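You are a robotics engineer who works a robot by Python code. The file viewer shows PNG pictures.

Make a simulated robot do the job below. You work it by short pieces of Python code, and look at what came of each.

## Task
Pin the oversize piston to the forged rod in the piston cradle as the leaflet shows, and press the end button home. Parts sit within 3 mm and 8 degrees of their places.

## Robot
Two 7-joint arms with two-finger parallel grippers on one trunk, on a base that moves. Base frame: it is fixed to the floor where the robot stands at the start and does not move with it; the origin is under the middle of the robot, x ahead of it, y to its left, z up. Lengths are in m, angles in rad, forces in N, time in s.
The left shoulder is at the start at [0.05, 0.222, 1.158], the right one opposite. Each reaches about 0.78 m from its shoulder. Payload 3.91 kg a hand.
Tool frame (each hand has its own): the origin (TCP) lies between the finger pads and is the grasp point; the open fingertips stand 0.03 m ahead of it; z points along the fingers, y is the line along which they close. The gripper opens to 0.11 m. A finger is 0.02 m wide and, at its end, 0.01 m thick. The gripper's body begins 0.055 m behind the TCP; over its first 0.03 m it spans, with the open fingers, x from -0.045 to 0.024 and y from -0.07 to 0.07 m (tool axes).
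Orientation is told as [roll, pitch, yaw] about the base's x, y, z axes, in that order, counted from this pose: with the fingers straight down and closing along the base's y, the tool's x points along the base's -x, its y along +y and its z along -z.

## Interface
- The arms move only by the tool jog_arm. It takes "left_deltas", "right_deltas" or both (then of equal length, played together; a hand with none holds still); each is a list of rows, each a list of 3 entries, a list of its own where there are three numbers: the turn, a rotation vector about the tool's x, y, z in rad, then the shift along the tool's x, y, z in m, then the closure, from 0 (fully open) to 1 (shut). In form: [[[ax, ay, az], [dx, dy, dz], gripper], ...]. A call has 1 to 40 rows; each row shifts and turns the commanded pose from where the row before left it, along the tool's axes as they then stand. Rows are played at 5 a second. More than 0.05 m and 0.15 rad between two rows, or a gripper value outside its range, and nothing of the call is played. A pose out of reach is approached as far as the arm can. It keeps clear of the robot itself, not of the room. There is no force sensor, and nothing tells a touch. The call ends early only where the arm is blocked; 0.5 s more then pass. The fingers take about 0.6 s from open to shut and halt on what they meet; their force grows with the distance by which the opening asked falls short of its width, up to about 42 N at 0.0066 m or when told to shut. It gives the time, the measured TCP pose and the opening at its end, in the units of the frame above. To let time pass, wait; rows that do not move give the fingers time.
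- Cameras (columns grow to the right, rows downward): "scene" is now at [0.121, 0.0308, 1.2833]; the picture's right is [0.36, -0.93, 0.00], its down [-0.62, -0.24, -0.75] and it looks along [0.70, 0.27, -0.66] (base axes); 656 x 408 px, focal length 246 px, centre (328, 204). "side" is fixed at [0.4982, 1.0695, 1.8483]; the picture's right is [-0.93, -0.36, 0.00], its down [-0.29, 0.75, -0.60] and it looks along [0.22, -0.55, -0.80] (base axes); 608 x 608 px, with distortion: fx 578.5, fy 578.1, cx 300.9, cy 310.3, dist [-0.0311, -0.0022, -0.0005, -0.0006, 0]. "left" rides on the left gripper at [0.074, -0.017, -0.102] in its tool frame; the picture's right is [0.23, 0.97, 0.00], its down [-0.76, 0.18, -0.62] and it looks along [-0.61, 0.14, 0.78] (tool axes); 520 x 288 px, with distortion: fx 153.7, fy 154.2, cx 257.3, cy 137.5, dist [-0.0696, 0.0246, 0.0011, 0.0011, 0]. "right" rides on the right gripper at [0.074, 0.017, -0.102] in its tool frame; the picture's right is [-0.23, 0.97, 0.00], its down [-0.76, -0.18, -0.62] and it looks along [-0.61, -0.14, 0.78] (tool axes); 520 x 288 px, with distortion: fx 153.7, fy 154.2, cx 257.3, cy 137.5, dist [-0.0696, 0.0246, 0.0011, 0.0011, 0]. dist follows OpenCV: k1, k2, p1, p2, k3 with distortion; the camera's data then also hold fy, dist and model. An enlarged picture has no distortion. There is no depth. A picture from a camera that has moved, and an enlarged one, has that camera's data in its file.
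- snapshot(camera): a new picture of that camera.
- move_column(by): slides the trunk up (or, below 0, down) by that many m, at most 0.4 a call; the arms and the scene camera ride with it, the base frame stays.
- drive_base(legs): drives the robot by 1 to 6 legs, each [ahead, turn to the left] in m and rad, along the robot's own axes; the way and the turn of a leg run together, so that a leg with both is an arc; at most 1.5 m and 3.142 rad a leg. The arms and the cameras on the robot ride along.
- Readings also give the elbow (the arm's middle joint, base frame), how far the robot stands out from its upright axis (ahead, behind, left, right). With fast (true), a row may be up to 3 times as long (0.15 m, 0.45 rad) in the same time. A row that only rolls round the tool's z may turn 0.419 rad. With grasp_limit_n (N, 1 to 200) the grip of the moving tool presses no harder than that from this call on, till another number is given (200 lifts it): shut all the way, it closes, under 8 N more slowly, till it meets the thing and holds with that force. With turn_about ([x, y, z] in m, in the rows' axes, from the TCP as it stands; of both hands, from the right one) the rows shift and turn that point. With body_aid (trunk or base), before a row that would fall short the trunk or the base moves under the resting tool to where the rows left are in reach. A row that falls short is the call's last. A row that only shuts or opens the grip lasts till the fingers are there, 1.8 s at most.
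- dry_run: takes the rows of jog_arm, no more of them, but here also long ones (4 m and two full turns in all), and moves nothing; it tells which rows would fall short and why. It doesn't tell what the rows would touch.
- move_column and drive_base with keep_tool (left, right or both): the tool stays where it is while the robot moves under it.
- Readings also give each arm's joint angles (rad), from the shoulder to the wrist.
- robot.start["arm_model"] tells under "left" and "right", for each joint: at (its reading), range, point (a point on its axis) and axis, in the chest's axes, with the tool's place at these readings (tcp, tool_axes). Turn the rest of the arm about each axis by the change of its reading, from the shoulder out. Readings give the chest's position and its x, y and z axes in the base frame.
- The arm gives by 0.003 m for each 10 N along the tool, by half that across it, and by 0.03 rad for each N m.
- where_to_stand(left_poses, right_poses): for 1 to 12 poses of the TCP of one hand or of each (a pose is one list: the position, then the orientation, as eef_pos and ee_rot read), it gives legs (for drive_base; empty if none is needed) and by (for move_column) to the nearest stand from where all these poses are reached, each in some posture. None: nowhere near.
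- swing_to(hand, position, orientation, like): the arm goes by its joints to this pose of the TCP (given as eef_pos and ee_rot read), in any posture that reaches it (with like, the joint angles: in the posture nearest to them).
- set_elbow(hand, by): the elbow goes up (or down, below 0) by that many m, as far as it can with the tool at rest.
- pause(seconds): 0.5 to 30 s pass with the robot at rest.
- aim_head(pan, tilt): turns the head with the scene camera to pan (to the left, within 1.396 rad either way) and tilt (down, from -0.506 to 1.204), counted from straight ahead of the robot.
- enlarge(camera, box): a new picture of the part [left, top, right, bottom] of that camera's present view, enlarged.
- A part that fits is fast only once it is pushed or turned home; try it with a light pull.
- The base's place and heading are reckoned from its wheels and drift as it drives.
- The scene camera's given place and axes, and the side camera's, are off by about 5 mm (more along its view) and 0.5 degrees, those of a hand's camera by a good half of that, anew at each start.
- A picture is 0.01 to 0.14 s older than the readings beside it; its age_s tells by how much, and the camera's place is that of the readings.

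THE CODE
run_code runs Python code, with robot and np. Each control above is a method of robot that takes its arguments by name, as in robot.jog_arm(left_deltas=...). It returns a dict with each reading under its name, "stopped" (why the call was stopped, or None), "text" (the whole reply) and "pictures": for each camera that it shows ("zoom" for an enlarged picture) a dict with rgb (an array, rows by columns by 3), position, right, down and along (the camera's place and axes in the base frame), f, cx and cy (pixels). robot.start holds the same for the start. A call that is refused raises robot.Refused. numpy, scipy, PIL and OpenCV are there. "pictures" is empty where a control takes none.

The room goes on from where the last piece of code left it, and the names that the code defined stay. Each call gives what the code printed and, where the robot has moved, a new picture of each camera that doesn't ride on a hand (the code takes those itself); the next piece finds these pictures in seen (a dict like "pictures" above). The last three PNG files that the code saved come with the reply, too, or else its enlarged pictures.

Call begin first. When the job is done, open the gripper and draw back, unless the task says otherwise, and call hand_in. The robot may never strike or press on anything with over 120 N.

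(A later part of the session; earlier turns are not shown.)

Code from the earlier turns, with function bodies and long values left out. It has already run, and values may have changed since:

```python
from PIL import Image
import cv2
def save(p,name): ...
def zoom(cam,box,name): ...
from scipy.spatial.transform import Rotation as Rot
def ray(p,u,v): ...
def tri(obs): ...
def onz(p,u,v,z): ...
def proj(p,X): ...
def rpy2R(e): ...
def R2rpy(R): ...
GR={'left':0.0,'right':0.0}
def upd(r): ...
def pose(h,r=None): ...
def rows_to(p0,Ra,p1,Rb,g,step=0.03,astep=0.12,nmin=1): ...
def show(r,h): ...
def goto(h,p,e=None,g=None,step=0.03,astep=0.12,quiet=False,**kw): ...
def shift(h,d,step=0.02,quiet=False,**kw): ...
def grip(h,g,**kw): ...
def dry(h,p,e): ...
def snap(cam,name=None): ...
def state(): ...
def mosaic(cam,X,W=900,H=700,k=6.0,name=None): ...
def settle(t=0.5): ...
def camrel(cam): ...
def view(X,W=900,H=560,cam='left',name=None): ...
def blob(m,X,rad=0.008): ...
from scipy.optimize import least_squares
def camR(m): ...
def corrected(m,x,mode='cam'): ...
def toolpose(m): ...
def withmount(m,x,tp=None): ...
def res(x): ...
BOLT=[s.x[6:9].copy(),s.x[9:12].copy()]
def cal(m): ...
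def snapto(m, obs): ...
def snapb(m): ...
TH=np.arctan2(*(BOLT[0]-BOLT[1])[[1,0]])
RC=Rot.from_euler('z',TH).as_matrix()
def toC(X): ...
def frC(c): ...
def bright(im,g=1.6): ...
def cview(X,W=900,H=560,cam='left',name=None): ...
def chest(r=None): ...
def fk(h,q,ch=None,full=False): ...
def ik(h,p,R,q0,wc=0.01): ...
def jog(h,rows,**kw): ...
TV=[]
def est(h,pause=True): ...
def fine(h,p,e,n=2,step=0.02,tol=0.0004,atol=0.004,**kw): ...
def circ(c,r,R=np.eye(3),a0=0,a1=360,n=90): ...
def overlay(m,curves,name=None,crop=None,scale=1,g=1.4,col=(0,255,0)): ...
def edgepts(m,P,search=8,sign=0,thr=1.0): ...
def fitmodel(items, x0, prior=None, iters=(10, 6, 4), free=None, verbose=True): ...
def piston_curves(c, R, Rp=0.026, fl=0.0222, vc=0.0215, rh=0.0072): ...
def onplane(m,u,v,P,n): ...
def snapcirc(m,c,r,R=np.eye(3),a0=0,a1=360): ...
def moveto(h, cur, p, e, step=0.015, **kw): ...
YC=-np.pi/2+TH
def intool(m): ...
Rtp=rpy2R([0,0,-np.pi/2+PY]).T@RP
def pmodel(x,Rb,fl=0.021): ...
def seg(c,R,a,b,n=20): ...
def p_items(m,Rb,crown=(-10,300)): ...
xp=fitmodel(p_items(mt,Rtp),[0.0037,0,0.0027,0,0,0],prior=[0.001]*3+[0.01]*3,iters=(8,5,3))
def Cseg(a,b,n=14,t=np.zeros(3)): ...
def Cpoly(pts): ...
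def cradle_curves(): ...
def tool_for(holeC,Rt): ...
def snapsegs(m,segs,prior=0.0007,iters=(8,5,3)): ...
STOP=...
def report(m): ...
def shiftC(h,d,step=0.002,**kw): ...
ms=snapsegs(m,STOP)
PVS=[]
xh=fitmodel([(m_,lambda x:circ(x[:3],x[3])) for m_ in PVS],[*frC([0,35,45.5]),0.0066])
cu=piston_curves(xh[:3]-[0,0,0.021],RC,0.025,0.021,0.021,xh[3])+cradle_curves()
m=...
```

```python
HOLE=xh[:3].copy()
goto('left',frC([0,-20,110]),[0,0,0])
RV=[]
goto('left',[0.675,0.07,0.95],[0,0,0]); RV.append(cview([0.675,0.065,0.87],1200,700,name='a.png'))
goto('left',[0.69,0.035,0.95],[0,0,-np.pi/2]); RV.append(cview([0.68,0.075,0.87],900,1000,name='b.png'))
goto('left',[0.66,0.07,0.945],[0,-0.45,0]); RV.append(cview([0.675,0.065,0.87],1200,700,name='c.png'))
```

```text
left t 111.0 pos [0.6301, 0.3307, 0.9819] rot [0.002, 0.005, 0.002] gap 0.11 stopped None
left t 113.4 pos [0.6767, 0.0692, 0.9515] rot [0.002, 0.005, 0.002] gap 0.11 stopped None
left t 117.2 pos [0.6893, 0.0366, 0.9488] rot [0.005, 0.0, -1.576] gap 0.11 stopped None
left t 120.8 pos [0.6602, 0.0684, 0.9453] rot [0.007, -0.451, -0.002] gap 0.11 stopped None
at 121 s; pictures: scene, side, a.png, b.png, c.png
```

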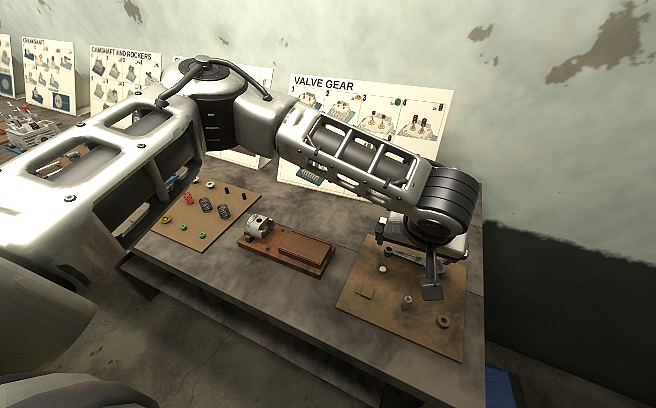

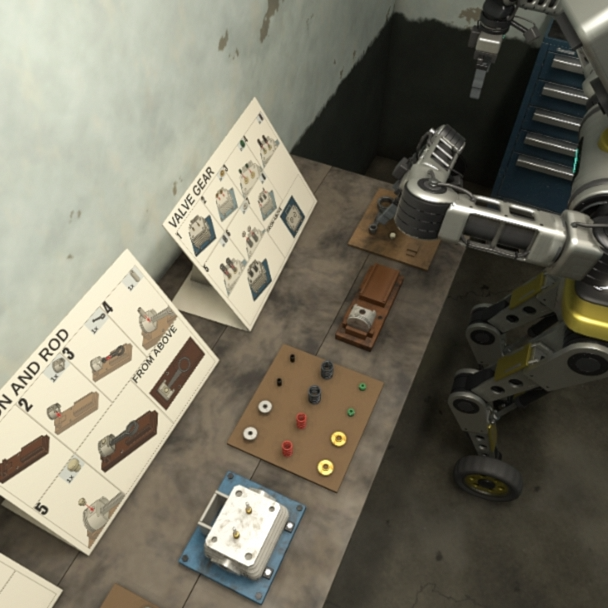

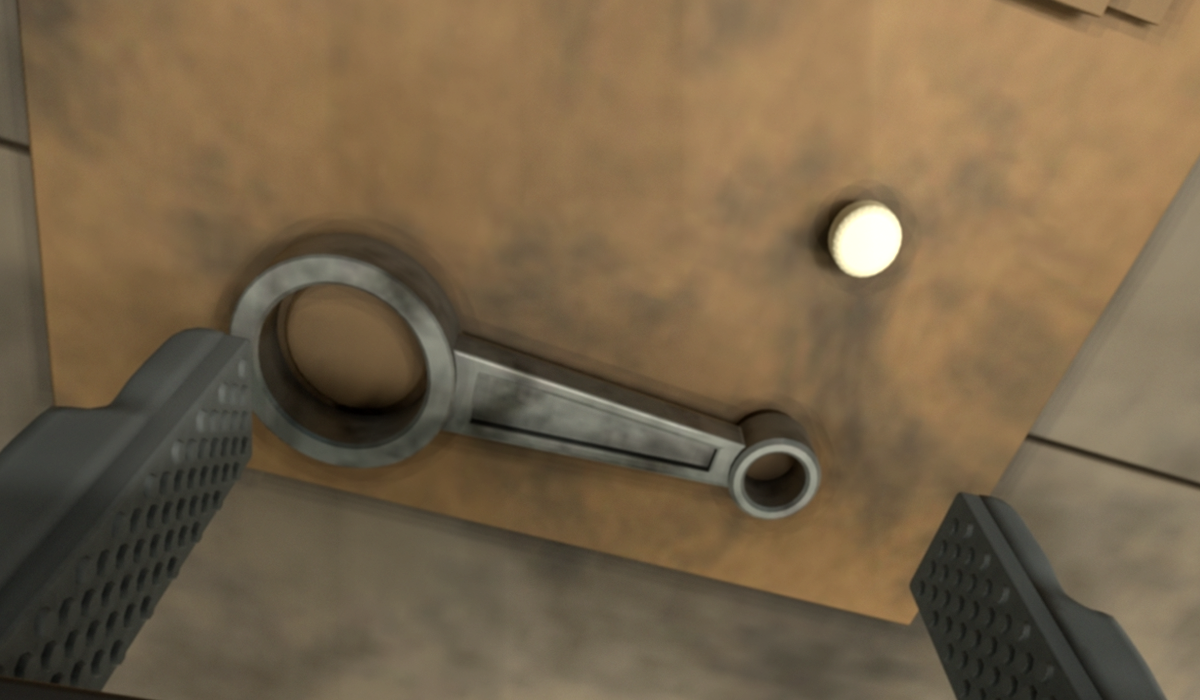

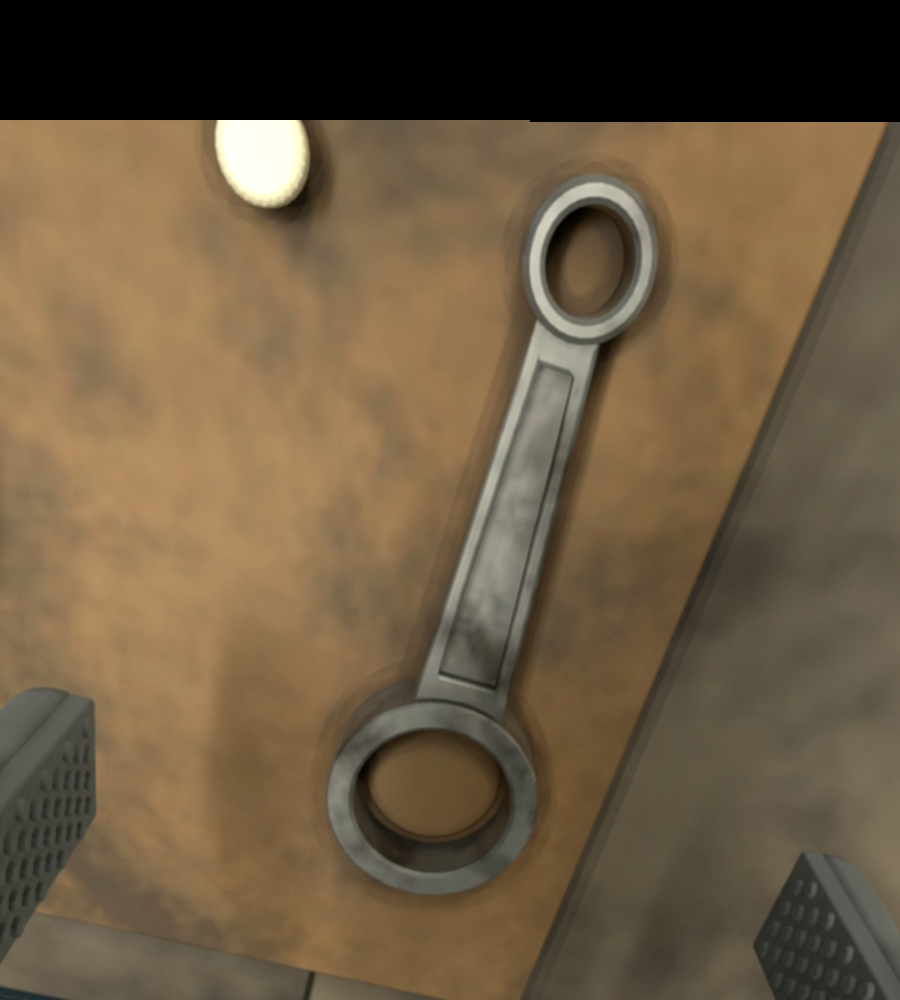

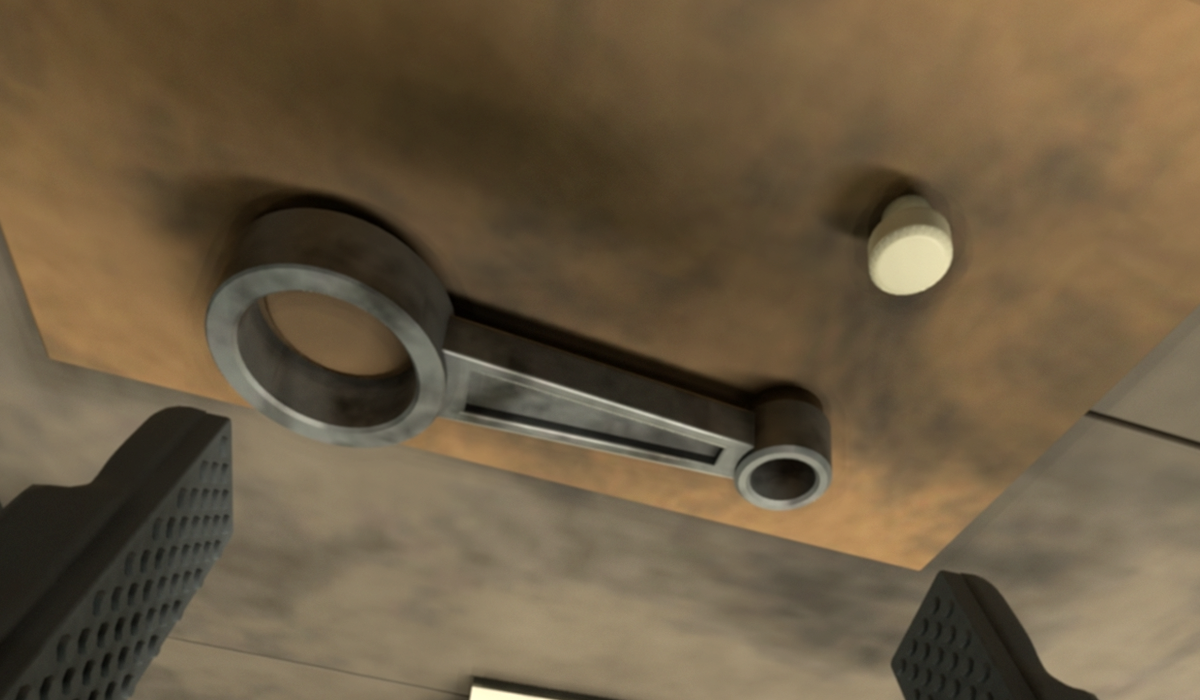

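```python
VS=[RV[0],RV[1],RV[2],TV[2],TV[0]]
# rough start from picked centres
big=tri([(RV[0],343,364),(RV[1],432,802),(RV[2],326,358),(TV[2],751,754)]); sm=tri([(RV[0],774,479),(RV[1],590,262),(RV[2],783,478),(TV[2],932,376),(TV[0],679,716)])
print(big,sm)
def off(x,i): return x[8+3*i:11+3*i]
items=[]
for i,m_ in enumerate(VS):
    a0,a1=(0,360)
    if i!=4: items.append((m_,lambda x,i=i:circ(x[:3]+off(x,i),x[6])))
    items.append((m_,lambda x,i=i:circ(x[3:6]+off(x,i),x[7])))
xr=fitmodel(items,np.r_[big[0],sm[0],0.016,0.0068,np.zeros(15)],prior=[0.01]*8+[0.0002]*15,iters=(6,4,3))
BE,SE=xr[:3].copy(),xr[3:6].copy(); print('len',np.linalg.norm((SE-BE)[:2]),'yaw',np.arctan2(-(SE-BE)[0],(SE-BE)[1]))
def shifted(m,t):
    o=dict(m); o['position']=m['position']-t
    if 'tool' in m: o['tool']=(m['tool'][0]-t,m['tool'][1])
    return o
VSs=[shifted(m_,off(xr,i)) for i,m_ in enumerate(VS)]
cu=[circ(BE,xr[6]),circ(BE-[0,0,0.0005],0.021),(circ(BE-[0,0,0.015],0.021),(255,0,0)),(circ(BE-[0,0,0.015],xr[6]),(255,0,0)),circ(SE,xr[7]),circ(SE-[0,0,0.0005],0.01),(circ(SE-[0,0,0.013],0.01),(255,0,0))]
overlay(VSs[2],cu,'a.png',crop=[180,160,880,540],scale=2,g=2.2)
overlay(VSs[0],cu,'b.png',crop=[180,180,880,560],scale=2,g=2)
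```

```text
(array([0.6899, 0.0173, 0.8743]), [0.00031844868875905314, 0.0003949256927686758, 0.0008761218608782823, 0.0011373906994432417]) (array([0.6944, 0.1102, 0.875 ]), [0.0006464123701207077, 0.00033373783945791694, 0.0007571735390832457, 0.0004973243304194463, 0.0008346088516421272])
fit [689.5   17.87 876.27 694.54 110.24 875.6   16.58   7.11   0.06  -0.14
   0.5   -0.11  -0.    -0.02   0.5   -0.53   0.01   0.03   0.14  -0.41
  -0.39   0.63   0.01] med px 0.68 n 810
len 0.0925105445826124 yaw -0.054413701179272626
at 121 s; pictures: a.png, b.png
```

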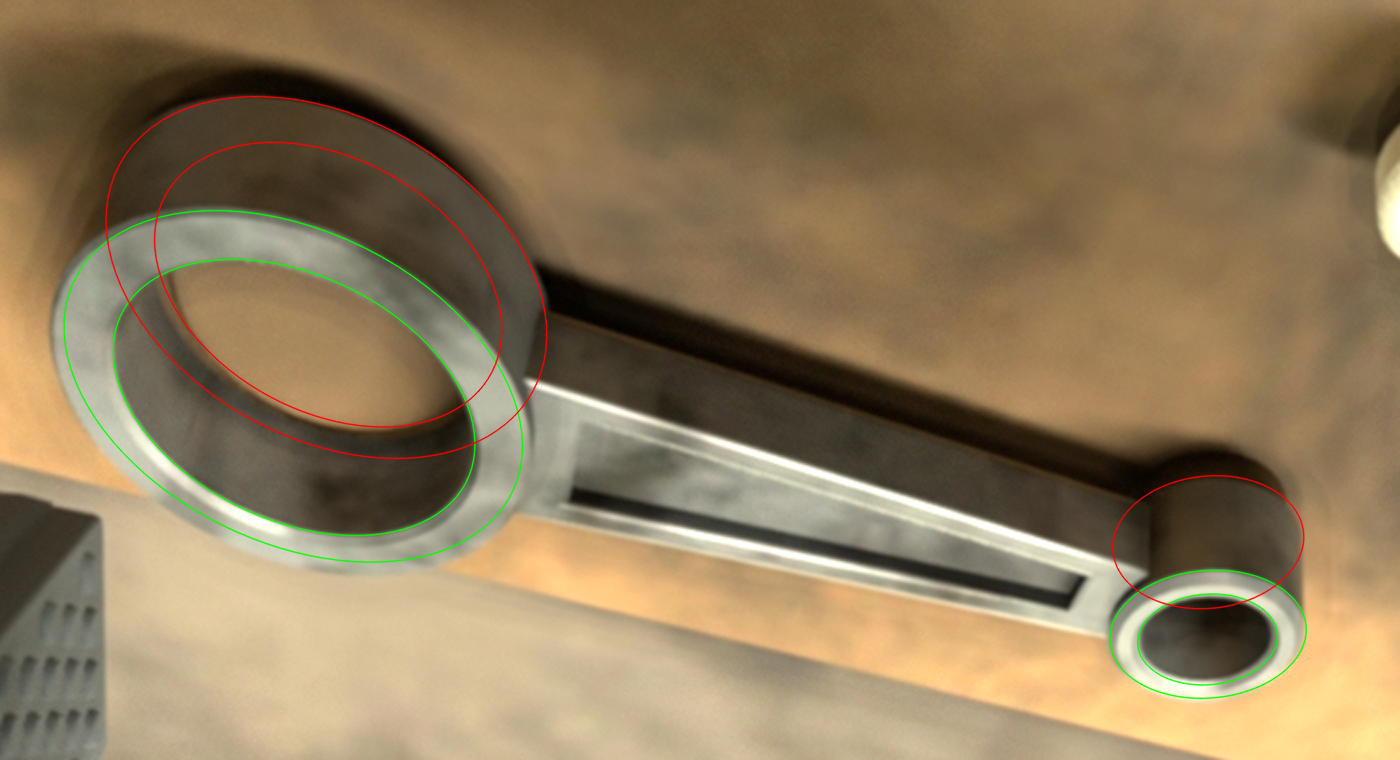

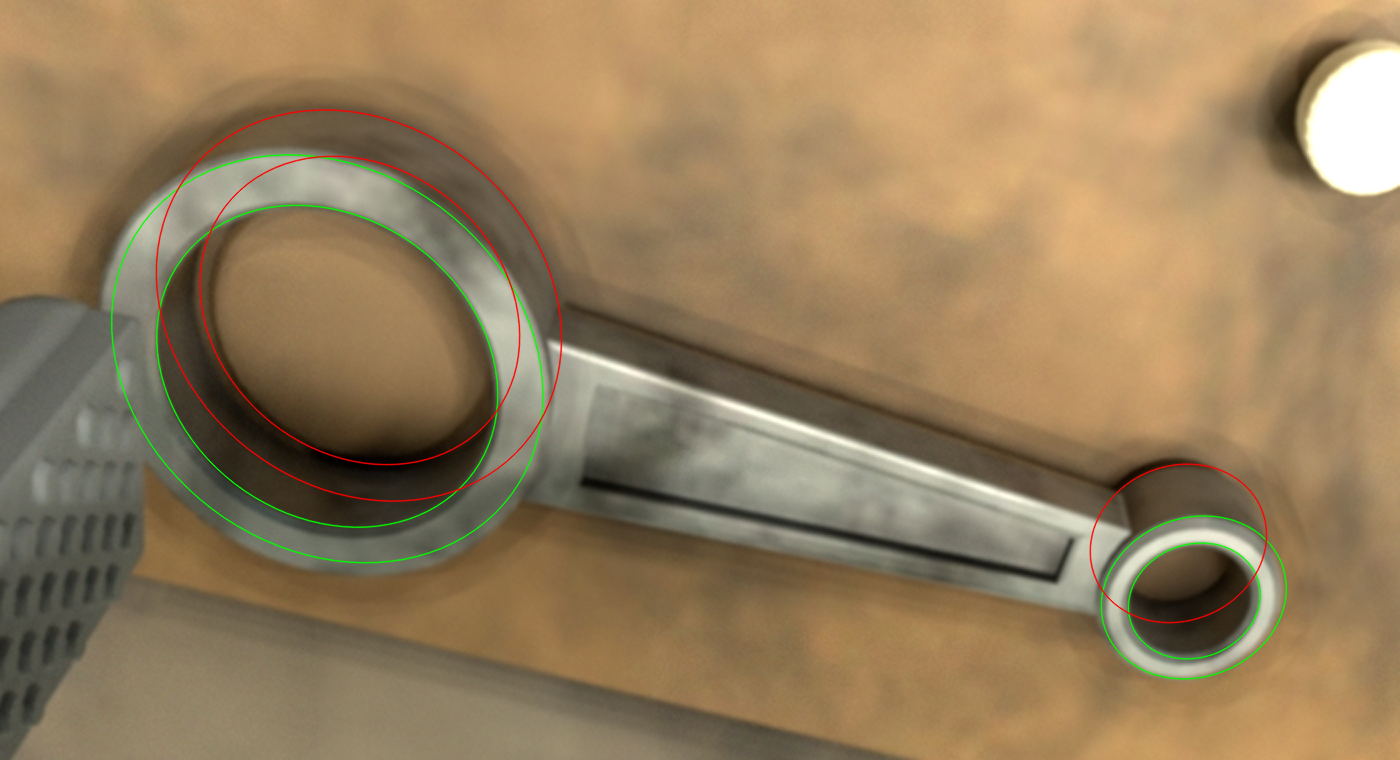

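```python
RYW=np.arctan2(-(SE-BE)[0],(SE-BE)[1]); rax=np.array([-np.sin(RYW),np.cos(RYW),0])
G=BE+0.0345*rax; G[2]=0.894
Rg=rpy2R([0,0,-np.pi/2+RYW])
goto('left',[0.68,0.06,0.96],[0,0,0])
GR['left']=0.68
goto('left',G+[0,0,0.04],Rg)
goto('left',G+[0,0,0.022],Rg,step=0.008)
m=cview((BE+SE)/2,900,1000)
def snaprod(m,big=True):
    it=[(m,lambda x:circ(SE+x,xr[7]))]
    if big: it.append((m,lambda x:circ(BE+x,xr[6])))
    x=fitmodel(it,[0,0,0],prior=[0.00015]*3,iters=(10,6,4)); return shifted(m,x)
ms=snaprod(m); print(ms['tool'][0]-G,R2rpy(ms['tool'][1])-R2rpy(Rg))
overlay(ms,[circ(BE,xr[6]),circ(SE,xr[7])],'a.png',g=1.7)
```

```text
left t 123.1 pos [0.6813, 0.0626, 0.9589] rot [-0.008, 0.0, 0.001] gap 0.11 stopped None
left t 126.8 pos [0.6907, 0.0513, 0.9337] rot [-0.001, 0.004, -1.627] gap 0.0353 stopped None
left t 127.9 pos [0.6916, 0.054, 0.9162] rot [-0.001, 0.004, -1.627] gap 0.0353 stopped None
fit [-0.13  0.26 -0.05] med px 0.45 n 180
[0.     0.0005 0.0239] [-0.0021  0.0036 -0.0002]
at 128 s; pictures: scene, side, a.png
```

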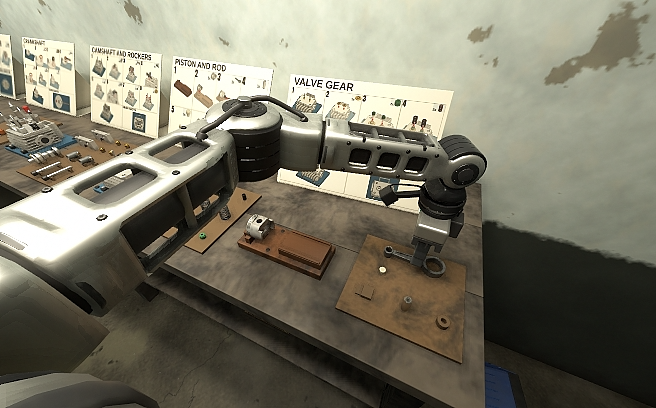

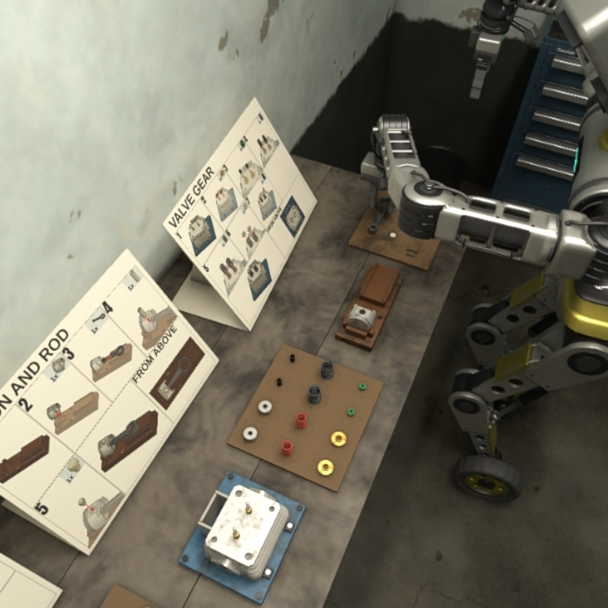

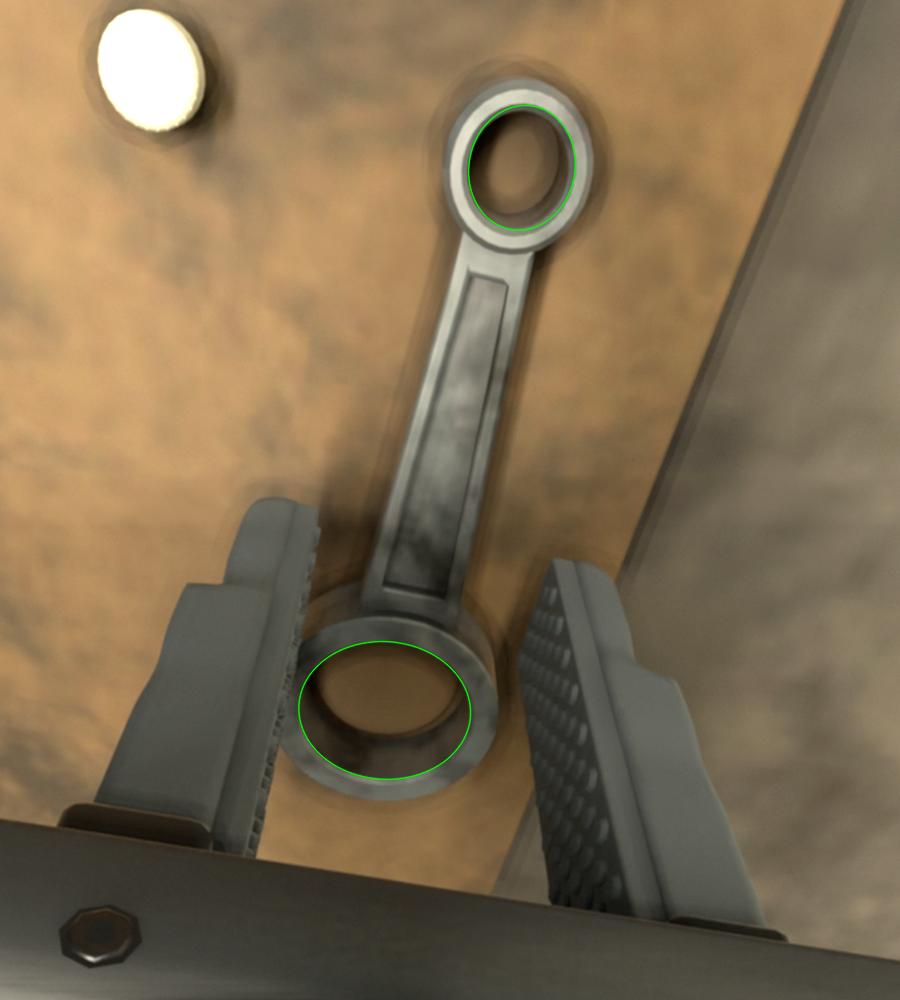

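```python
shift('left',[0,0,-0.023],step=0.005)
m=cview((BE+SE)/2,900,1000)
ms=snaprod(m); print(ms['tool'][0]-G,R2rpy(ms['tool'][1])-R2rpy(Rg)); RG0=ms
overlay(ms,[circ(BE,xr[6]),circ(SE,xr[7])],'a.png',g=1.7)
s=mosaic('scene',(BE+SE)/2,600,400,name='b.png')
```

```text
left t 129.7 pos [0.6914, 0.0529, 0.8944] rot [-0.001, 0.004, -1.627] gap 0.0353 stopped None
fit [0.22 0.22 0.26] med px 0.55 n 180
[-0.0006  0.0003  0.0006] [-0.0008  0.0045 -0.0005]
at 130 s; pictures: scene, side, a.png, b.png
```

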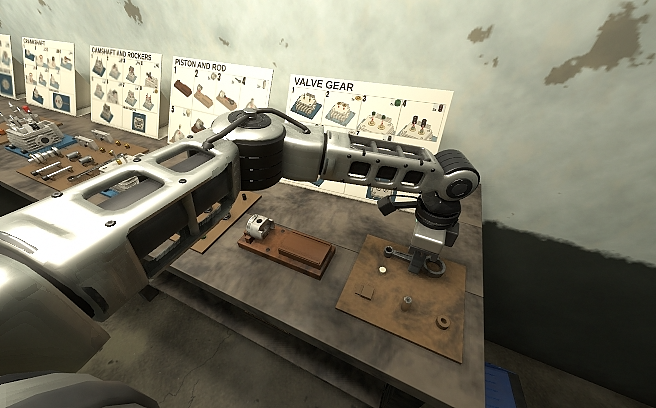

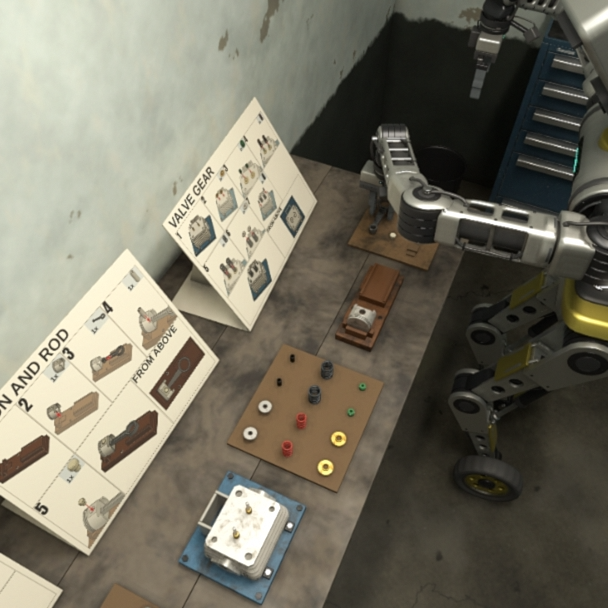

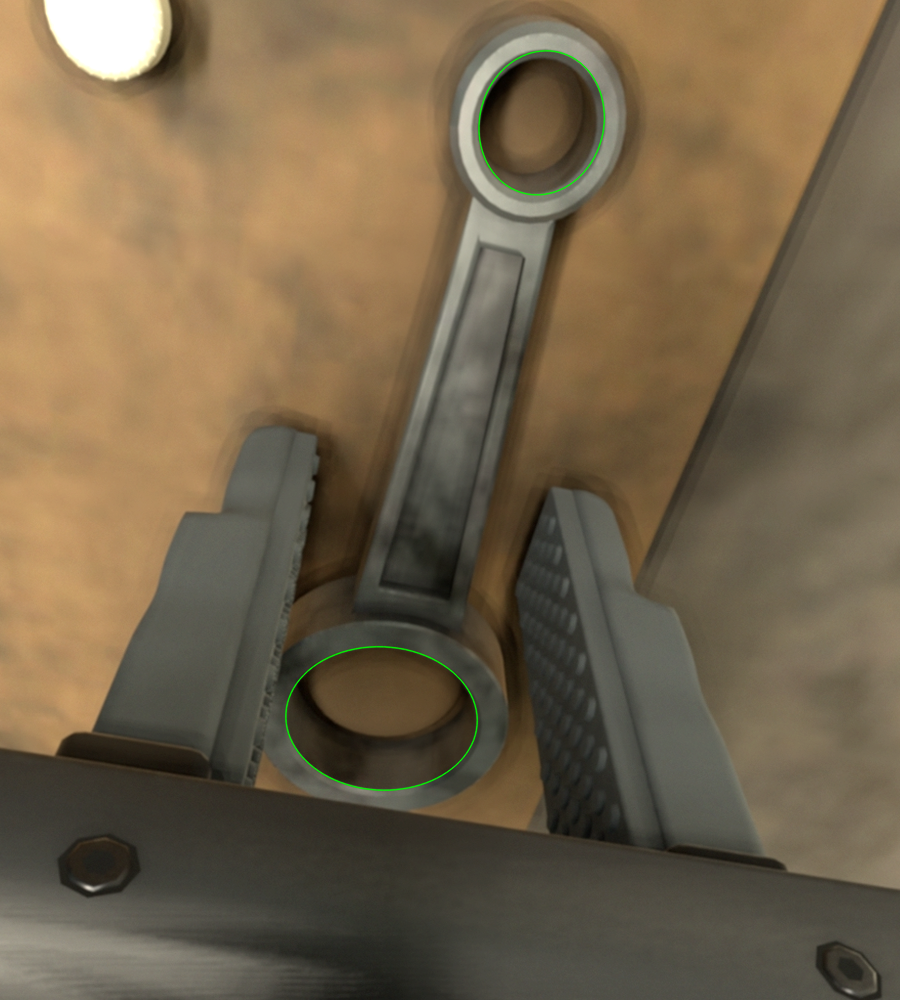

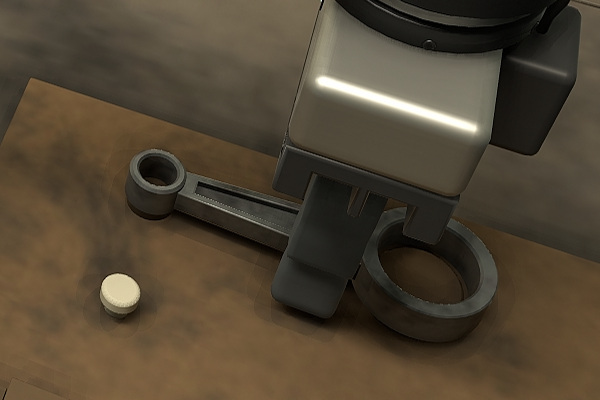

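```python
shift('left',[0.0003,0,0])
def toolview(Xt,W=900,H=1000,cam='left'):
    settle(); p,R=pose(cam); m=mosaic(cam,p+R@np.array(Xt,float),W,H); return cal(m)
pt,Rt_=RG0['tool']; BEt=Rt_.T@(BE-pt); SEt=Rt_.T@(SE-pt); print('tool frame',BEt,SEt)
def rodinhand(m,x0):
    mt=intool(m)
    return fitmodel([(mt,lambda x:circ(x[:3],xr[6])),(mt,lambda x:circ(x[3:6],xr[7]))],x0,prior=[0.001]*6,iters=(10,6,4))
x0=rodinhand(RG0,np.r_[BEt,SEt])
grip('left',1.0,grasp_limit_n=35); settle(1.0)
mg=toolview([0.012,0,0.02]); x1=rodinhand(mg,x0)
shift('left',[0,0,0.012],step=0.004)
ml=toolview([0.012,0,0.02]); x2=rodinhand(ml,x1)
Image.fromarray(bright(np.hstack([mg['rgb'][:,200:750],ml['rgb'][:,200:750]]),1.7)).save('a.png')
s=mosaic('scene',(BE+SE)/2,600,400,name='b.png')
```

```text
left t 130.5 pos [0.6919, 0.0542, 0.8943] rot [-0.001, 0.004, -1.627] gap 0.0353 stopped None
tool frame [-0.0349  0.0006  0.0182] [0.0576 0.0006 0.0193]
fit [-35.     0.69  18.34  57.71   0.41  19.35] med px 0.58 n 180
left t 131.6 pos [0.6918, 0.0542, 0.8942] rot [-0.001, 0.004, -1.627] gap 0.0164 stopped None
fit [-34.91  -0.32  17.65  57.26  -0.25  19.19] med px 0.75 n 146
left t 134.3 pos [0.6928, 0.0537, 0.905] rot [-0.003, 0.004, -1.627] gap 0.0164 stopped None
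fit [-34.73  -0.37  17.33  57.61  -1.25  12.09] med px 0.21 n 148
at 135 s; pictures: scene, side, a.png, b.png
```

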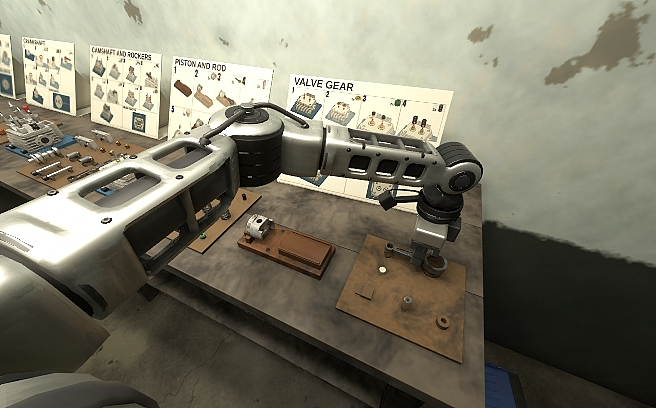

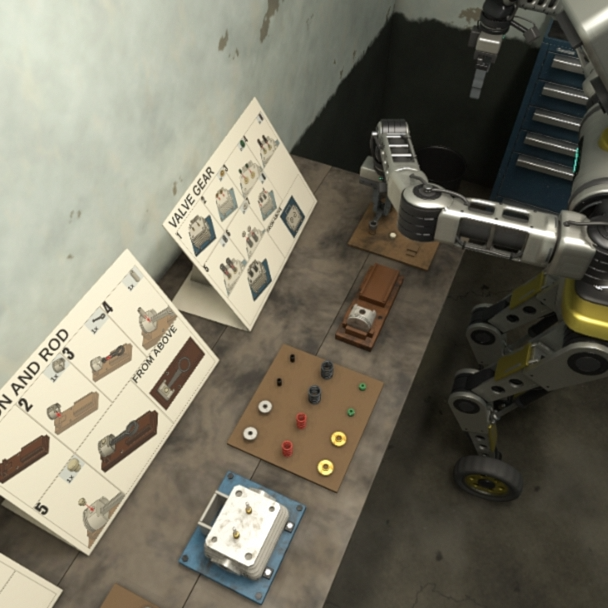

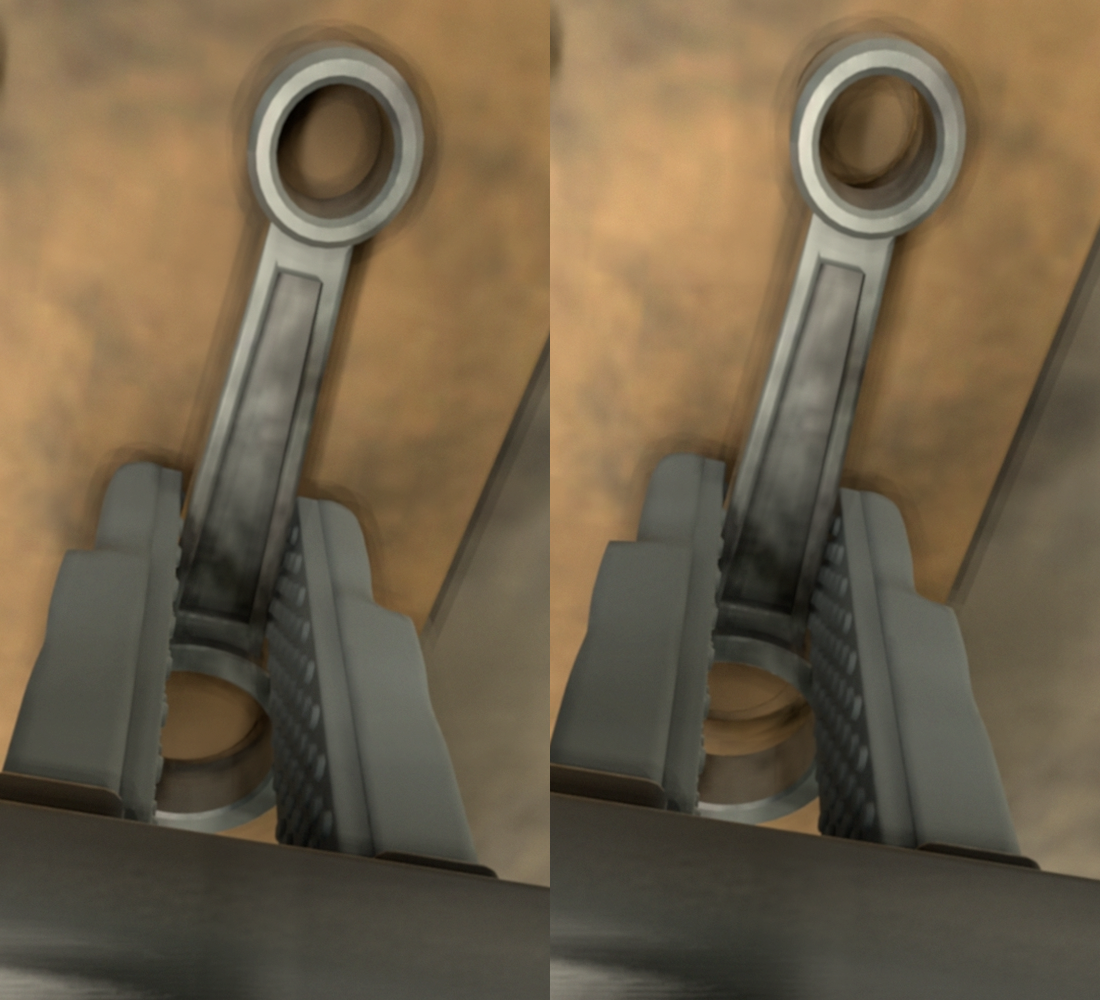

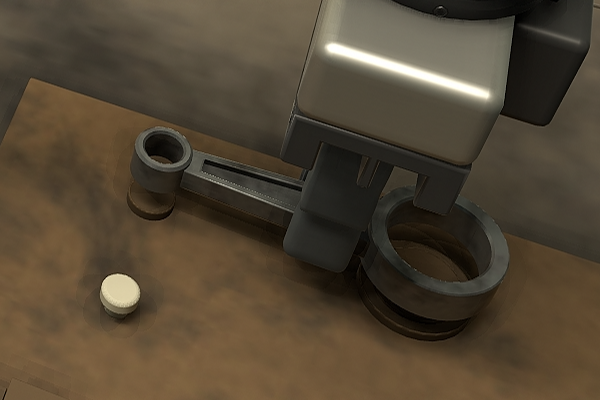

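```python
def align_diff(a,b):
    M=np.array([[1,0,a['cx']-b['cx']],[0,1,a['cy']-b['cy']]],float)
    return cv2.warpAffine(b['rgb'],M,a['rgb'].shape[1::-1])
ga=cv2.cvtColor(mg['rgb'],cv2.COLOR_RGB2GRAY); gb=cv2.cvtColor(align_diff(mg,ml),cv2.COLOR_RGB2GRAY)
Image.fromarray(bright(np.dstack([ga,gb,gb])[:,200:750],1.8)).save('c.png')
SEt=np.array([0.0574,-0.0003,0.0192]); BEt=np.array([-0.0349,-0.0003,0.0183])
shift('left',[0,0,0.055],step=0.012)
Rt=rpy2R([0,0,YC])
def tool_for_se(c,Rt): return frC(c)-Rt@SEt
goto('left',tool_for_se([0,-10,80],Rt),Rt,step=0.025)
goto('left',tool_for_se([0,-8,42],Rt),Rt,step=0.008)
mL=toolview([0.04,0,0.02],900,900); Image.fromarray(bright(mL['rgb'],1.6)).save('a.png')
mS=mosaic('scene',frC([0,-15,25]),800,500); Image.fromarray(bright(cv2.resize(mS['rgb'],None,fx=1.6,fy=1.6,interpolation=cv2.INTER_CUBIC),1.8)).save('b.png')
```

```text
left t 136.2 pos [0.6906, 0.0538, 0.9611] rot [-0.001, 0.005, -1.625] gap 0.0164 stopped None
left t 138.8 pos [0.6307, 0.2832, 0.9691] rot [0.003, 0.002, -1.624] gap 0.0164 stopped None
left t 140.2 pos [0.6278, 0.2851, 0.9327] rot [0.003, -0.004, -1.627] gap 0.0164 stopped None
at 141 s; pictures: scene, side, c.png, a.png, b.png
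```

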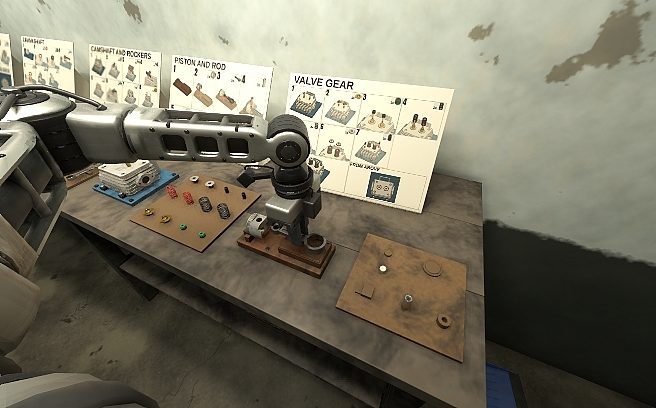

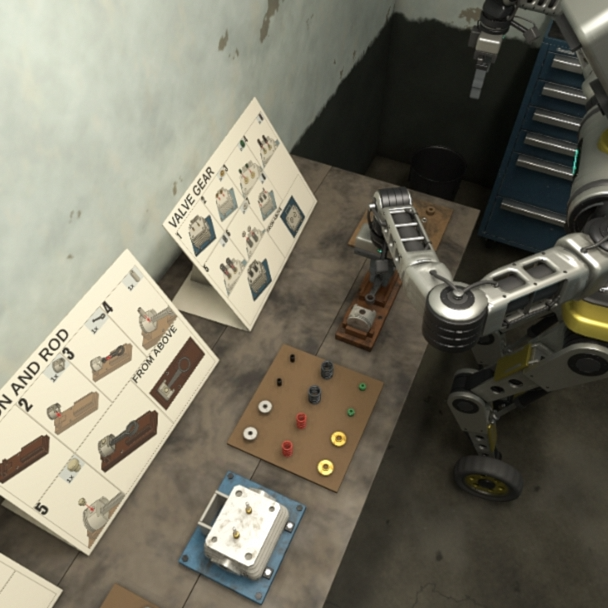

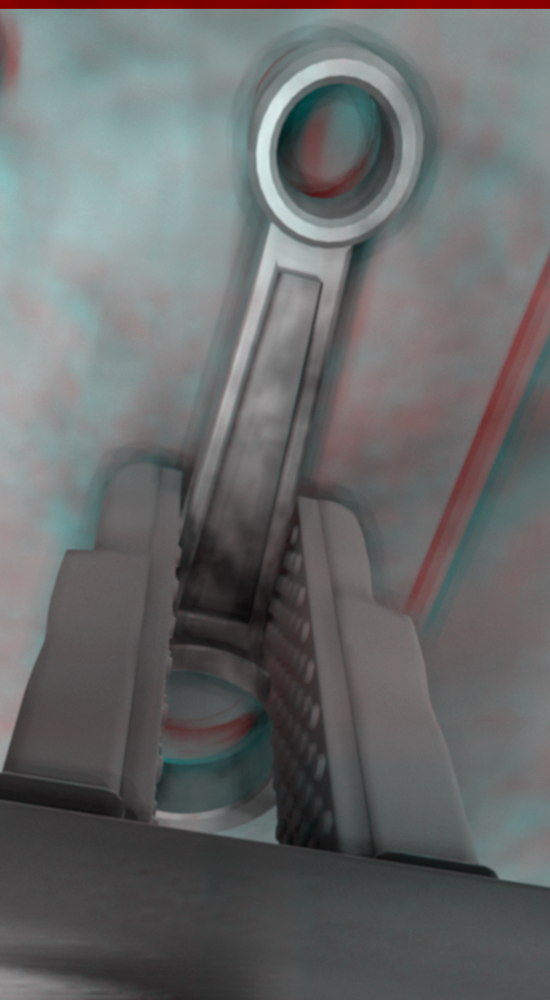

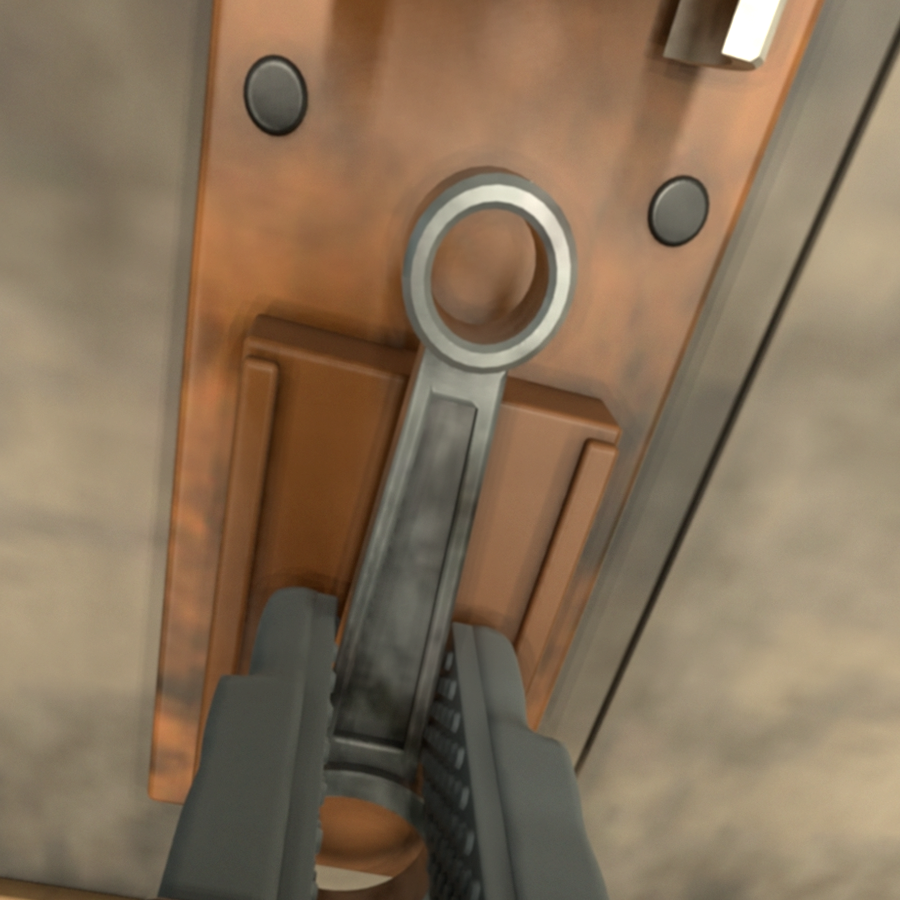

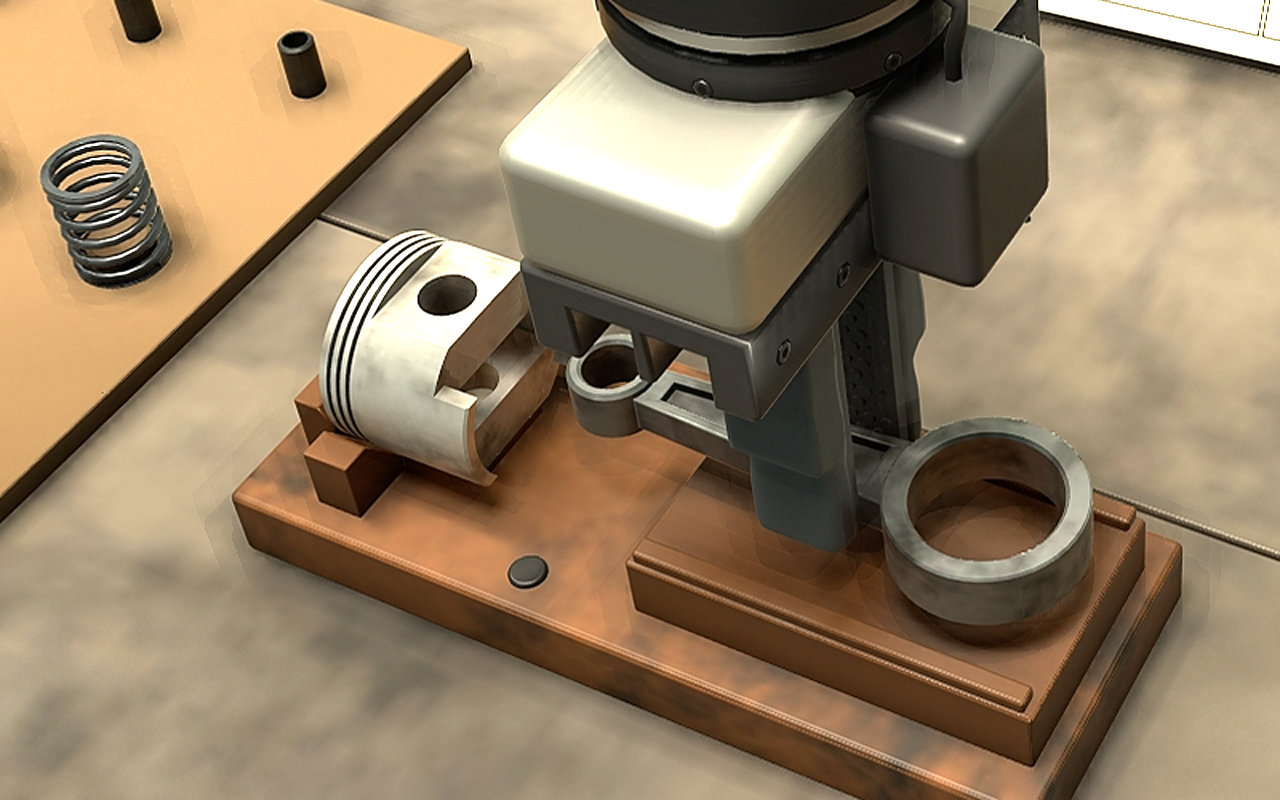

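```python
def camadj(m,x):
    o=dict(m); Rc=camR(m); o['position']=np.array(m['position'])+x[:3]; R2=Rot.from_rotvec(x[3:6]).as_matrix()@Rc
    o['right'],o['down'],o['along']=R2.T; return o
def k16(u,v,k=1.6): return np.array([(u+0.5)/k-0.5,(v+0.5)/k-0.5])
pts=[(HOLE,k16(447,295)),(BOLT[1],k16(527,571)),(frC([-32.7,44.4,15.8]),k16(346,473)),(frC([-32.7,55.6,15.8]),k16(304,453)),(frC([-28.5,-27.5,16]),k16(627,563)),(frC([-28.5,-27.5,-1]),k16(636,608))]
def f(x):
    o=camadj(mS,x); return np.r_[np.concatenate([proj(o,X)[0]-uv for X,uv in pts])/1.0,x[:3]/0.005,x[3:]/0.01]
s=least_squares(f,np.zeros(6),x_scale=0.001); print(s.x,np.round(s.fun,1)); XS=s.x.copy()
mS2=camadj(mS,XS)
mL2=snapb(mL); print(mL2['snap'])
p,R=mL2['tool']; se=p+R@SEt; be=p+R@BEt; print(toC(se),toC(be))
def pist_cu(H=None,R=RC):
    H=HOLE if H is None else H
    L=lambda pts:H+np.array(pts)@R.T/1000
    return [circ(H,0.00663,R),L([[-13.5,-10,0],[13.5,-10,0]]),L([[-20,-10,-14.2],[20,-10,-14.2]]),L([[-20,-10,-28.4],[20,-10,-28.4]]),L([[-13.5,-10,-42.6],[13.5,-10,-42.6]]),circ(H-R[:,2]*0.0284,0.00663,R)]
def rod_cu(se,be,ts=0.013,tb=0.0145):
    return [circ(se,0.0076),circ(se,0.0092),(circ(se-[0,0,ts-0.0007],0.01),(255,0,0)),circ(be,0.017),circ(be-[0,0,0.0007],0.022),(circ(be-[0,0,tb-0.0007],0.022),(255,0,0))]
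overlay(mS2,cradle_curves()+pist_cu()+rod_cu(se,be),'a.png',crop=[170,120,720,450],scale=3,g=1.6)
overlay(mL2,cradle_curves()+pist_cu()+rod_cu(se,be),'b.png',g=1.6)
```

```text
[-0.002  -0.0024  0.0083  0.003  -0.0026  0.0005] [-0.1 -0.1  0.7  0.3 -0.9 -1.7  0.2  1.  -0.4 -1.1  0.6  1.4 -0.4 -0.5
  1.7  0.3 -0.3  0.1]
[ 0.0007  0.0003 -0.0001]
[-0.0918 -8.9721 41.8932] [  -0.4492 -101.266    43.2314]
at 141 s; pictures: a.png, b.png
```

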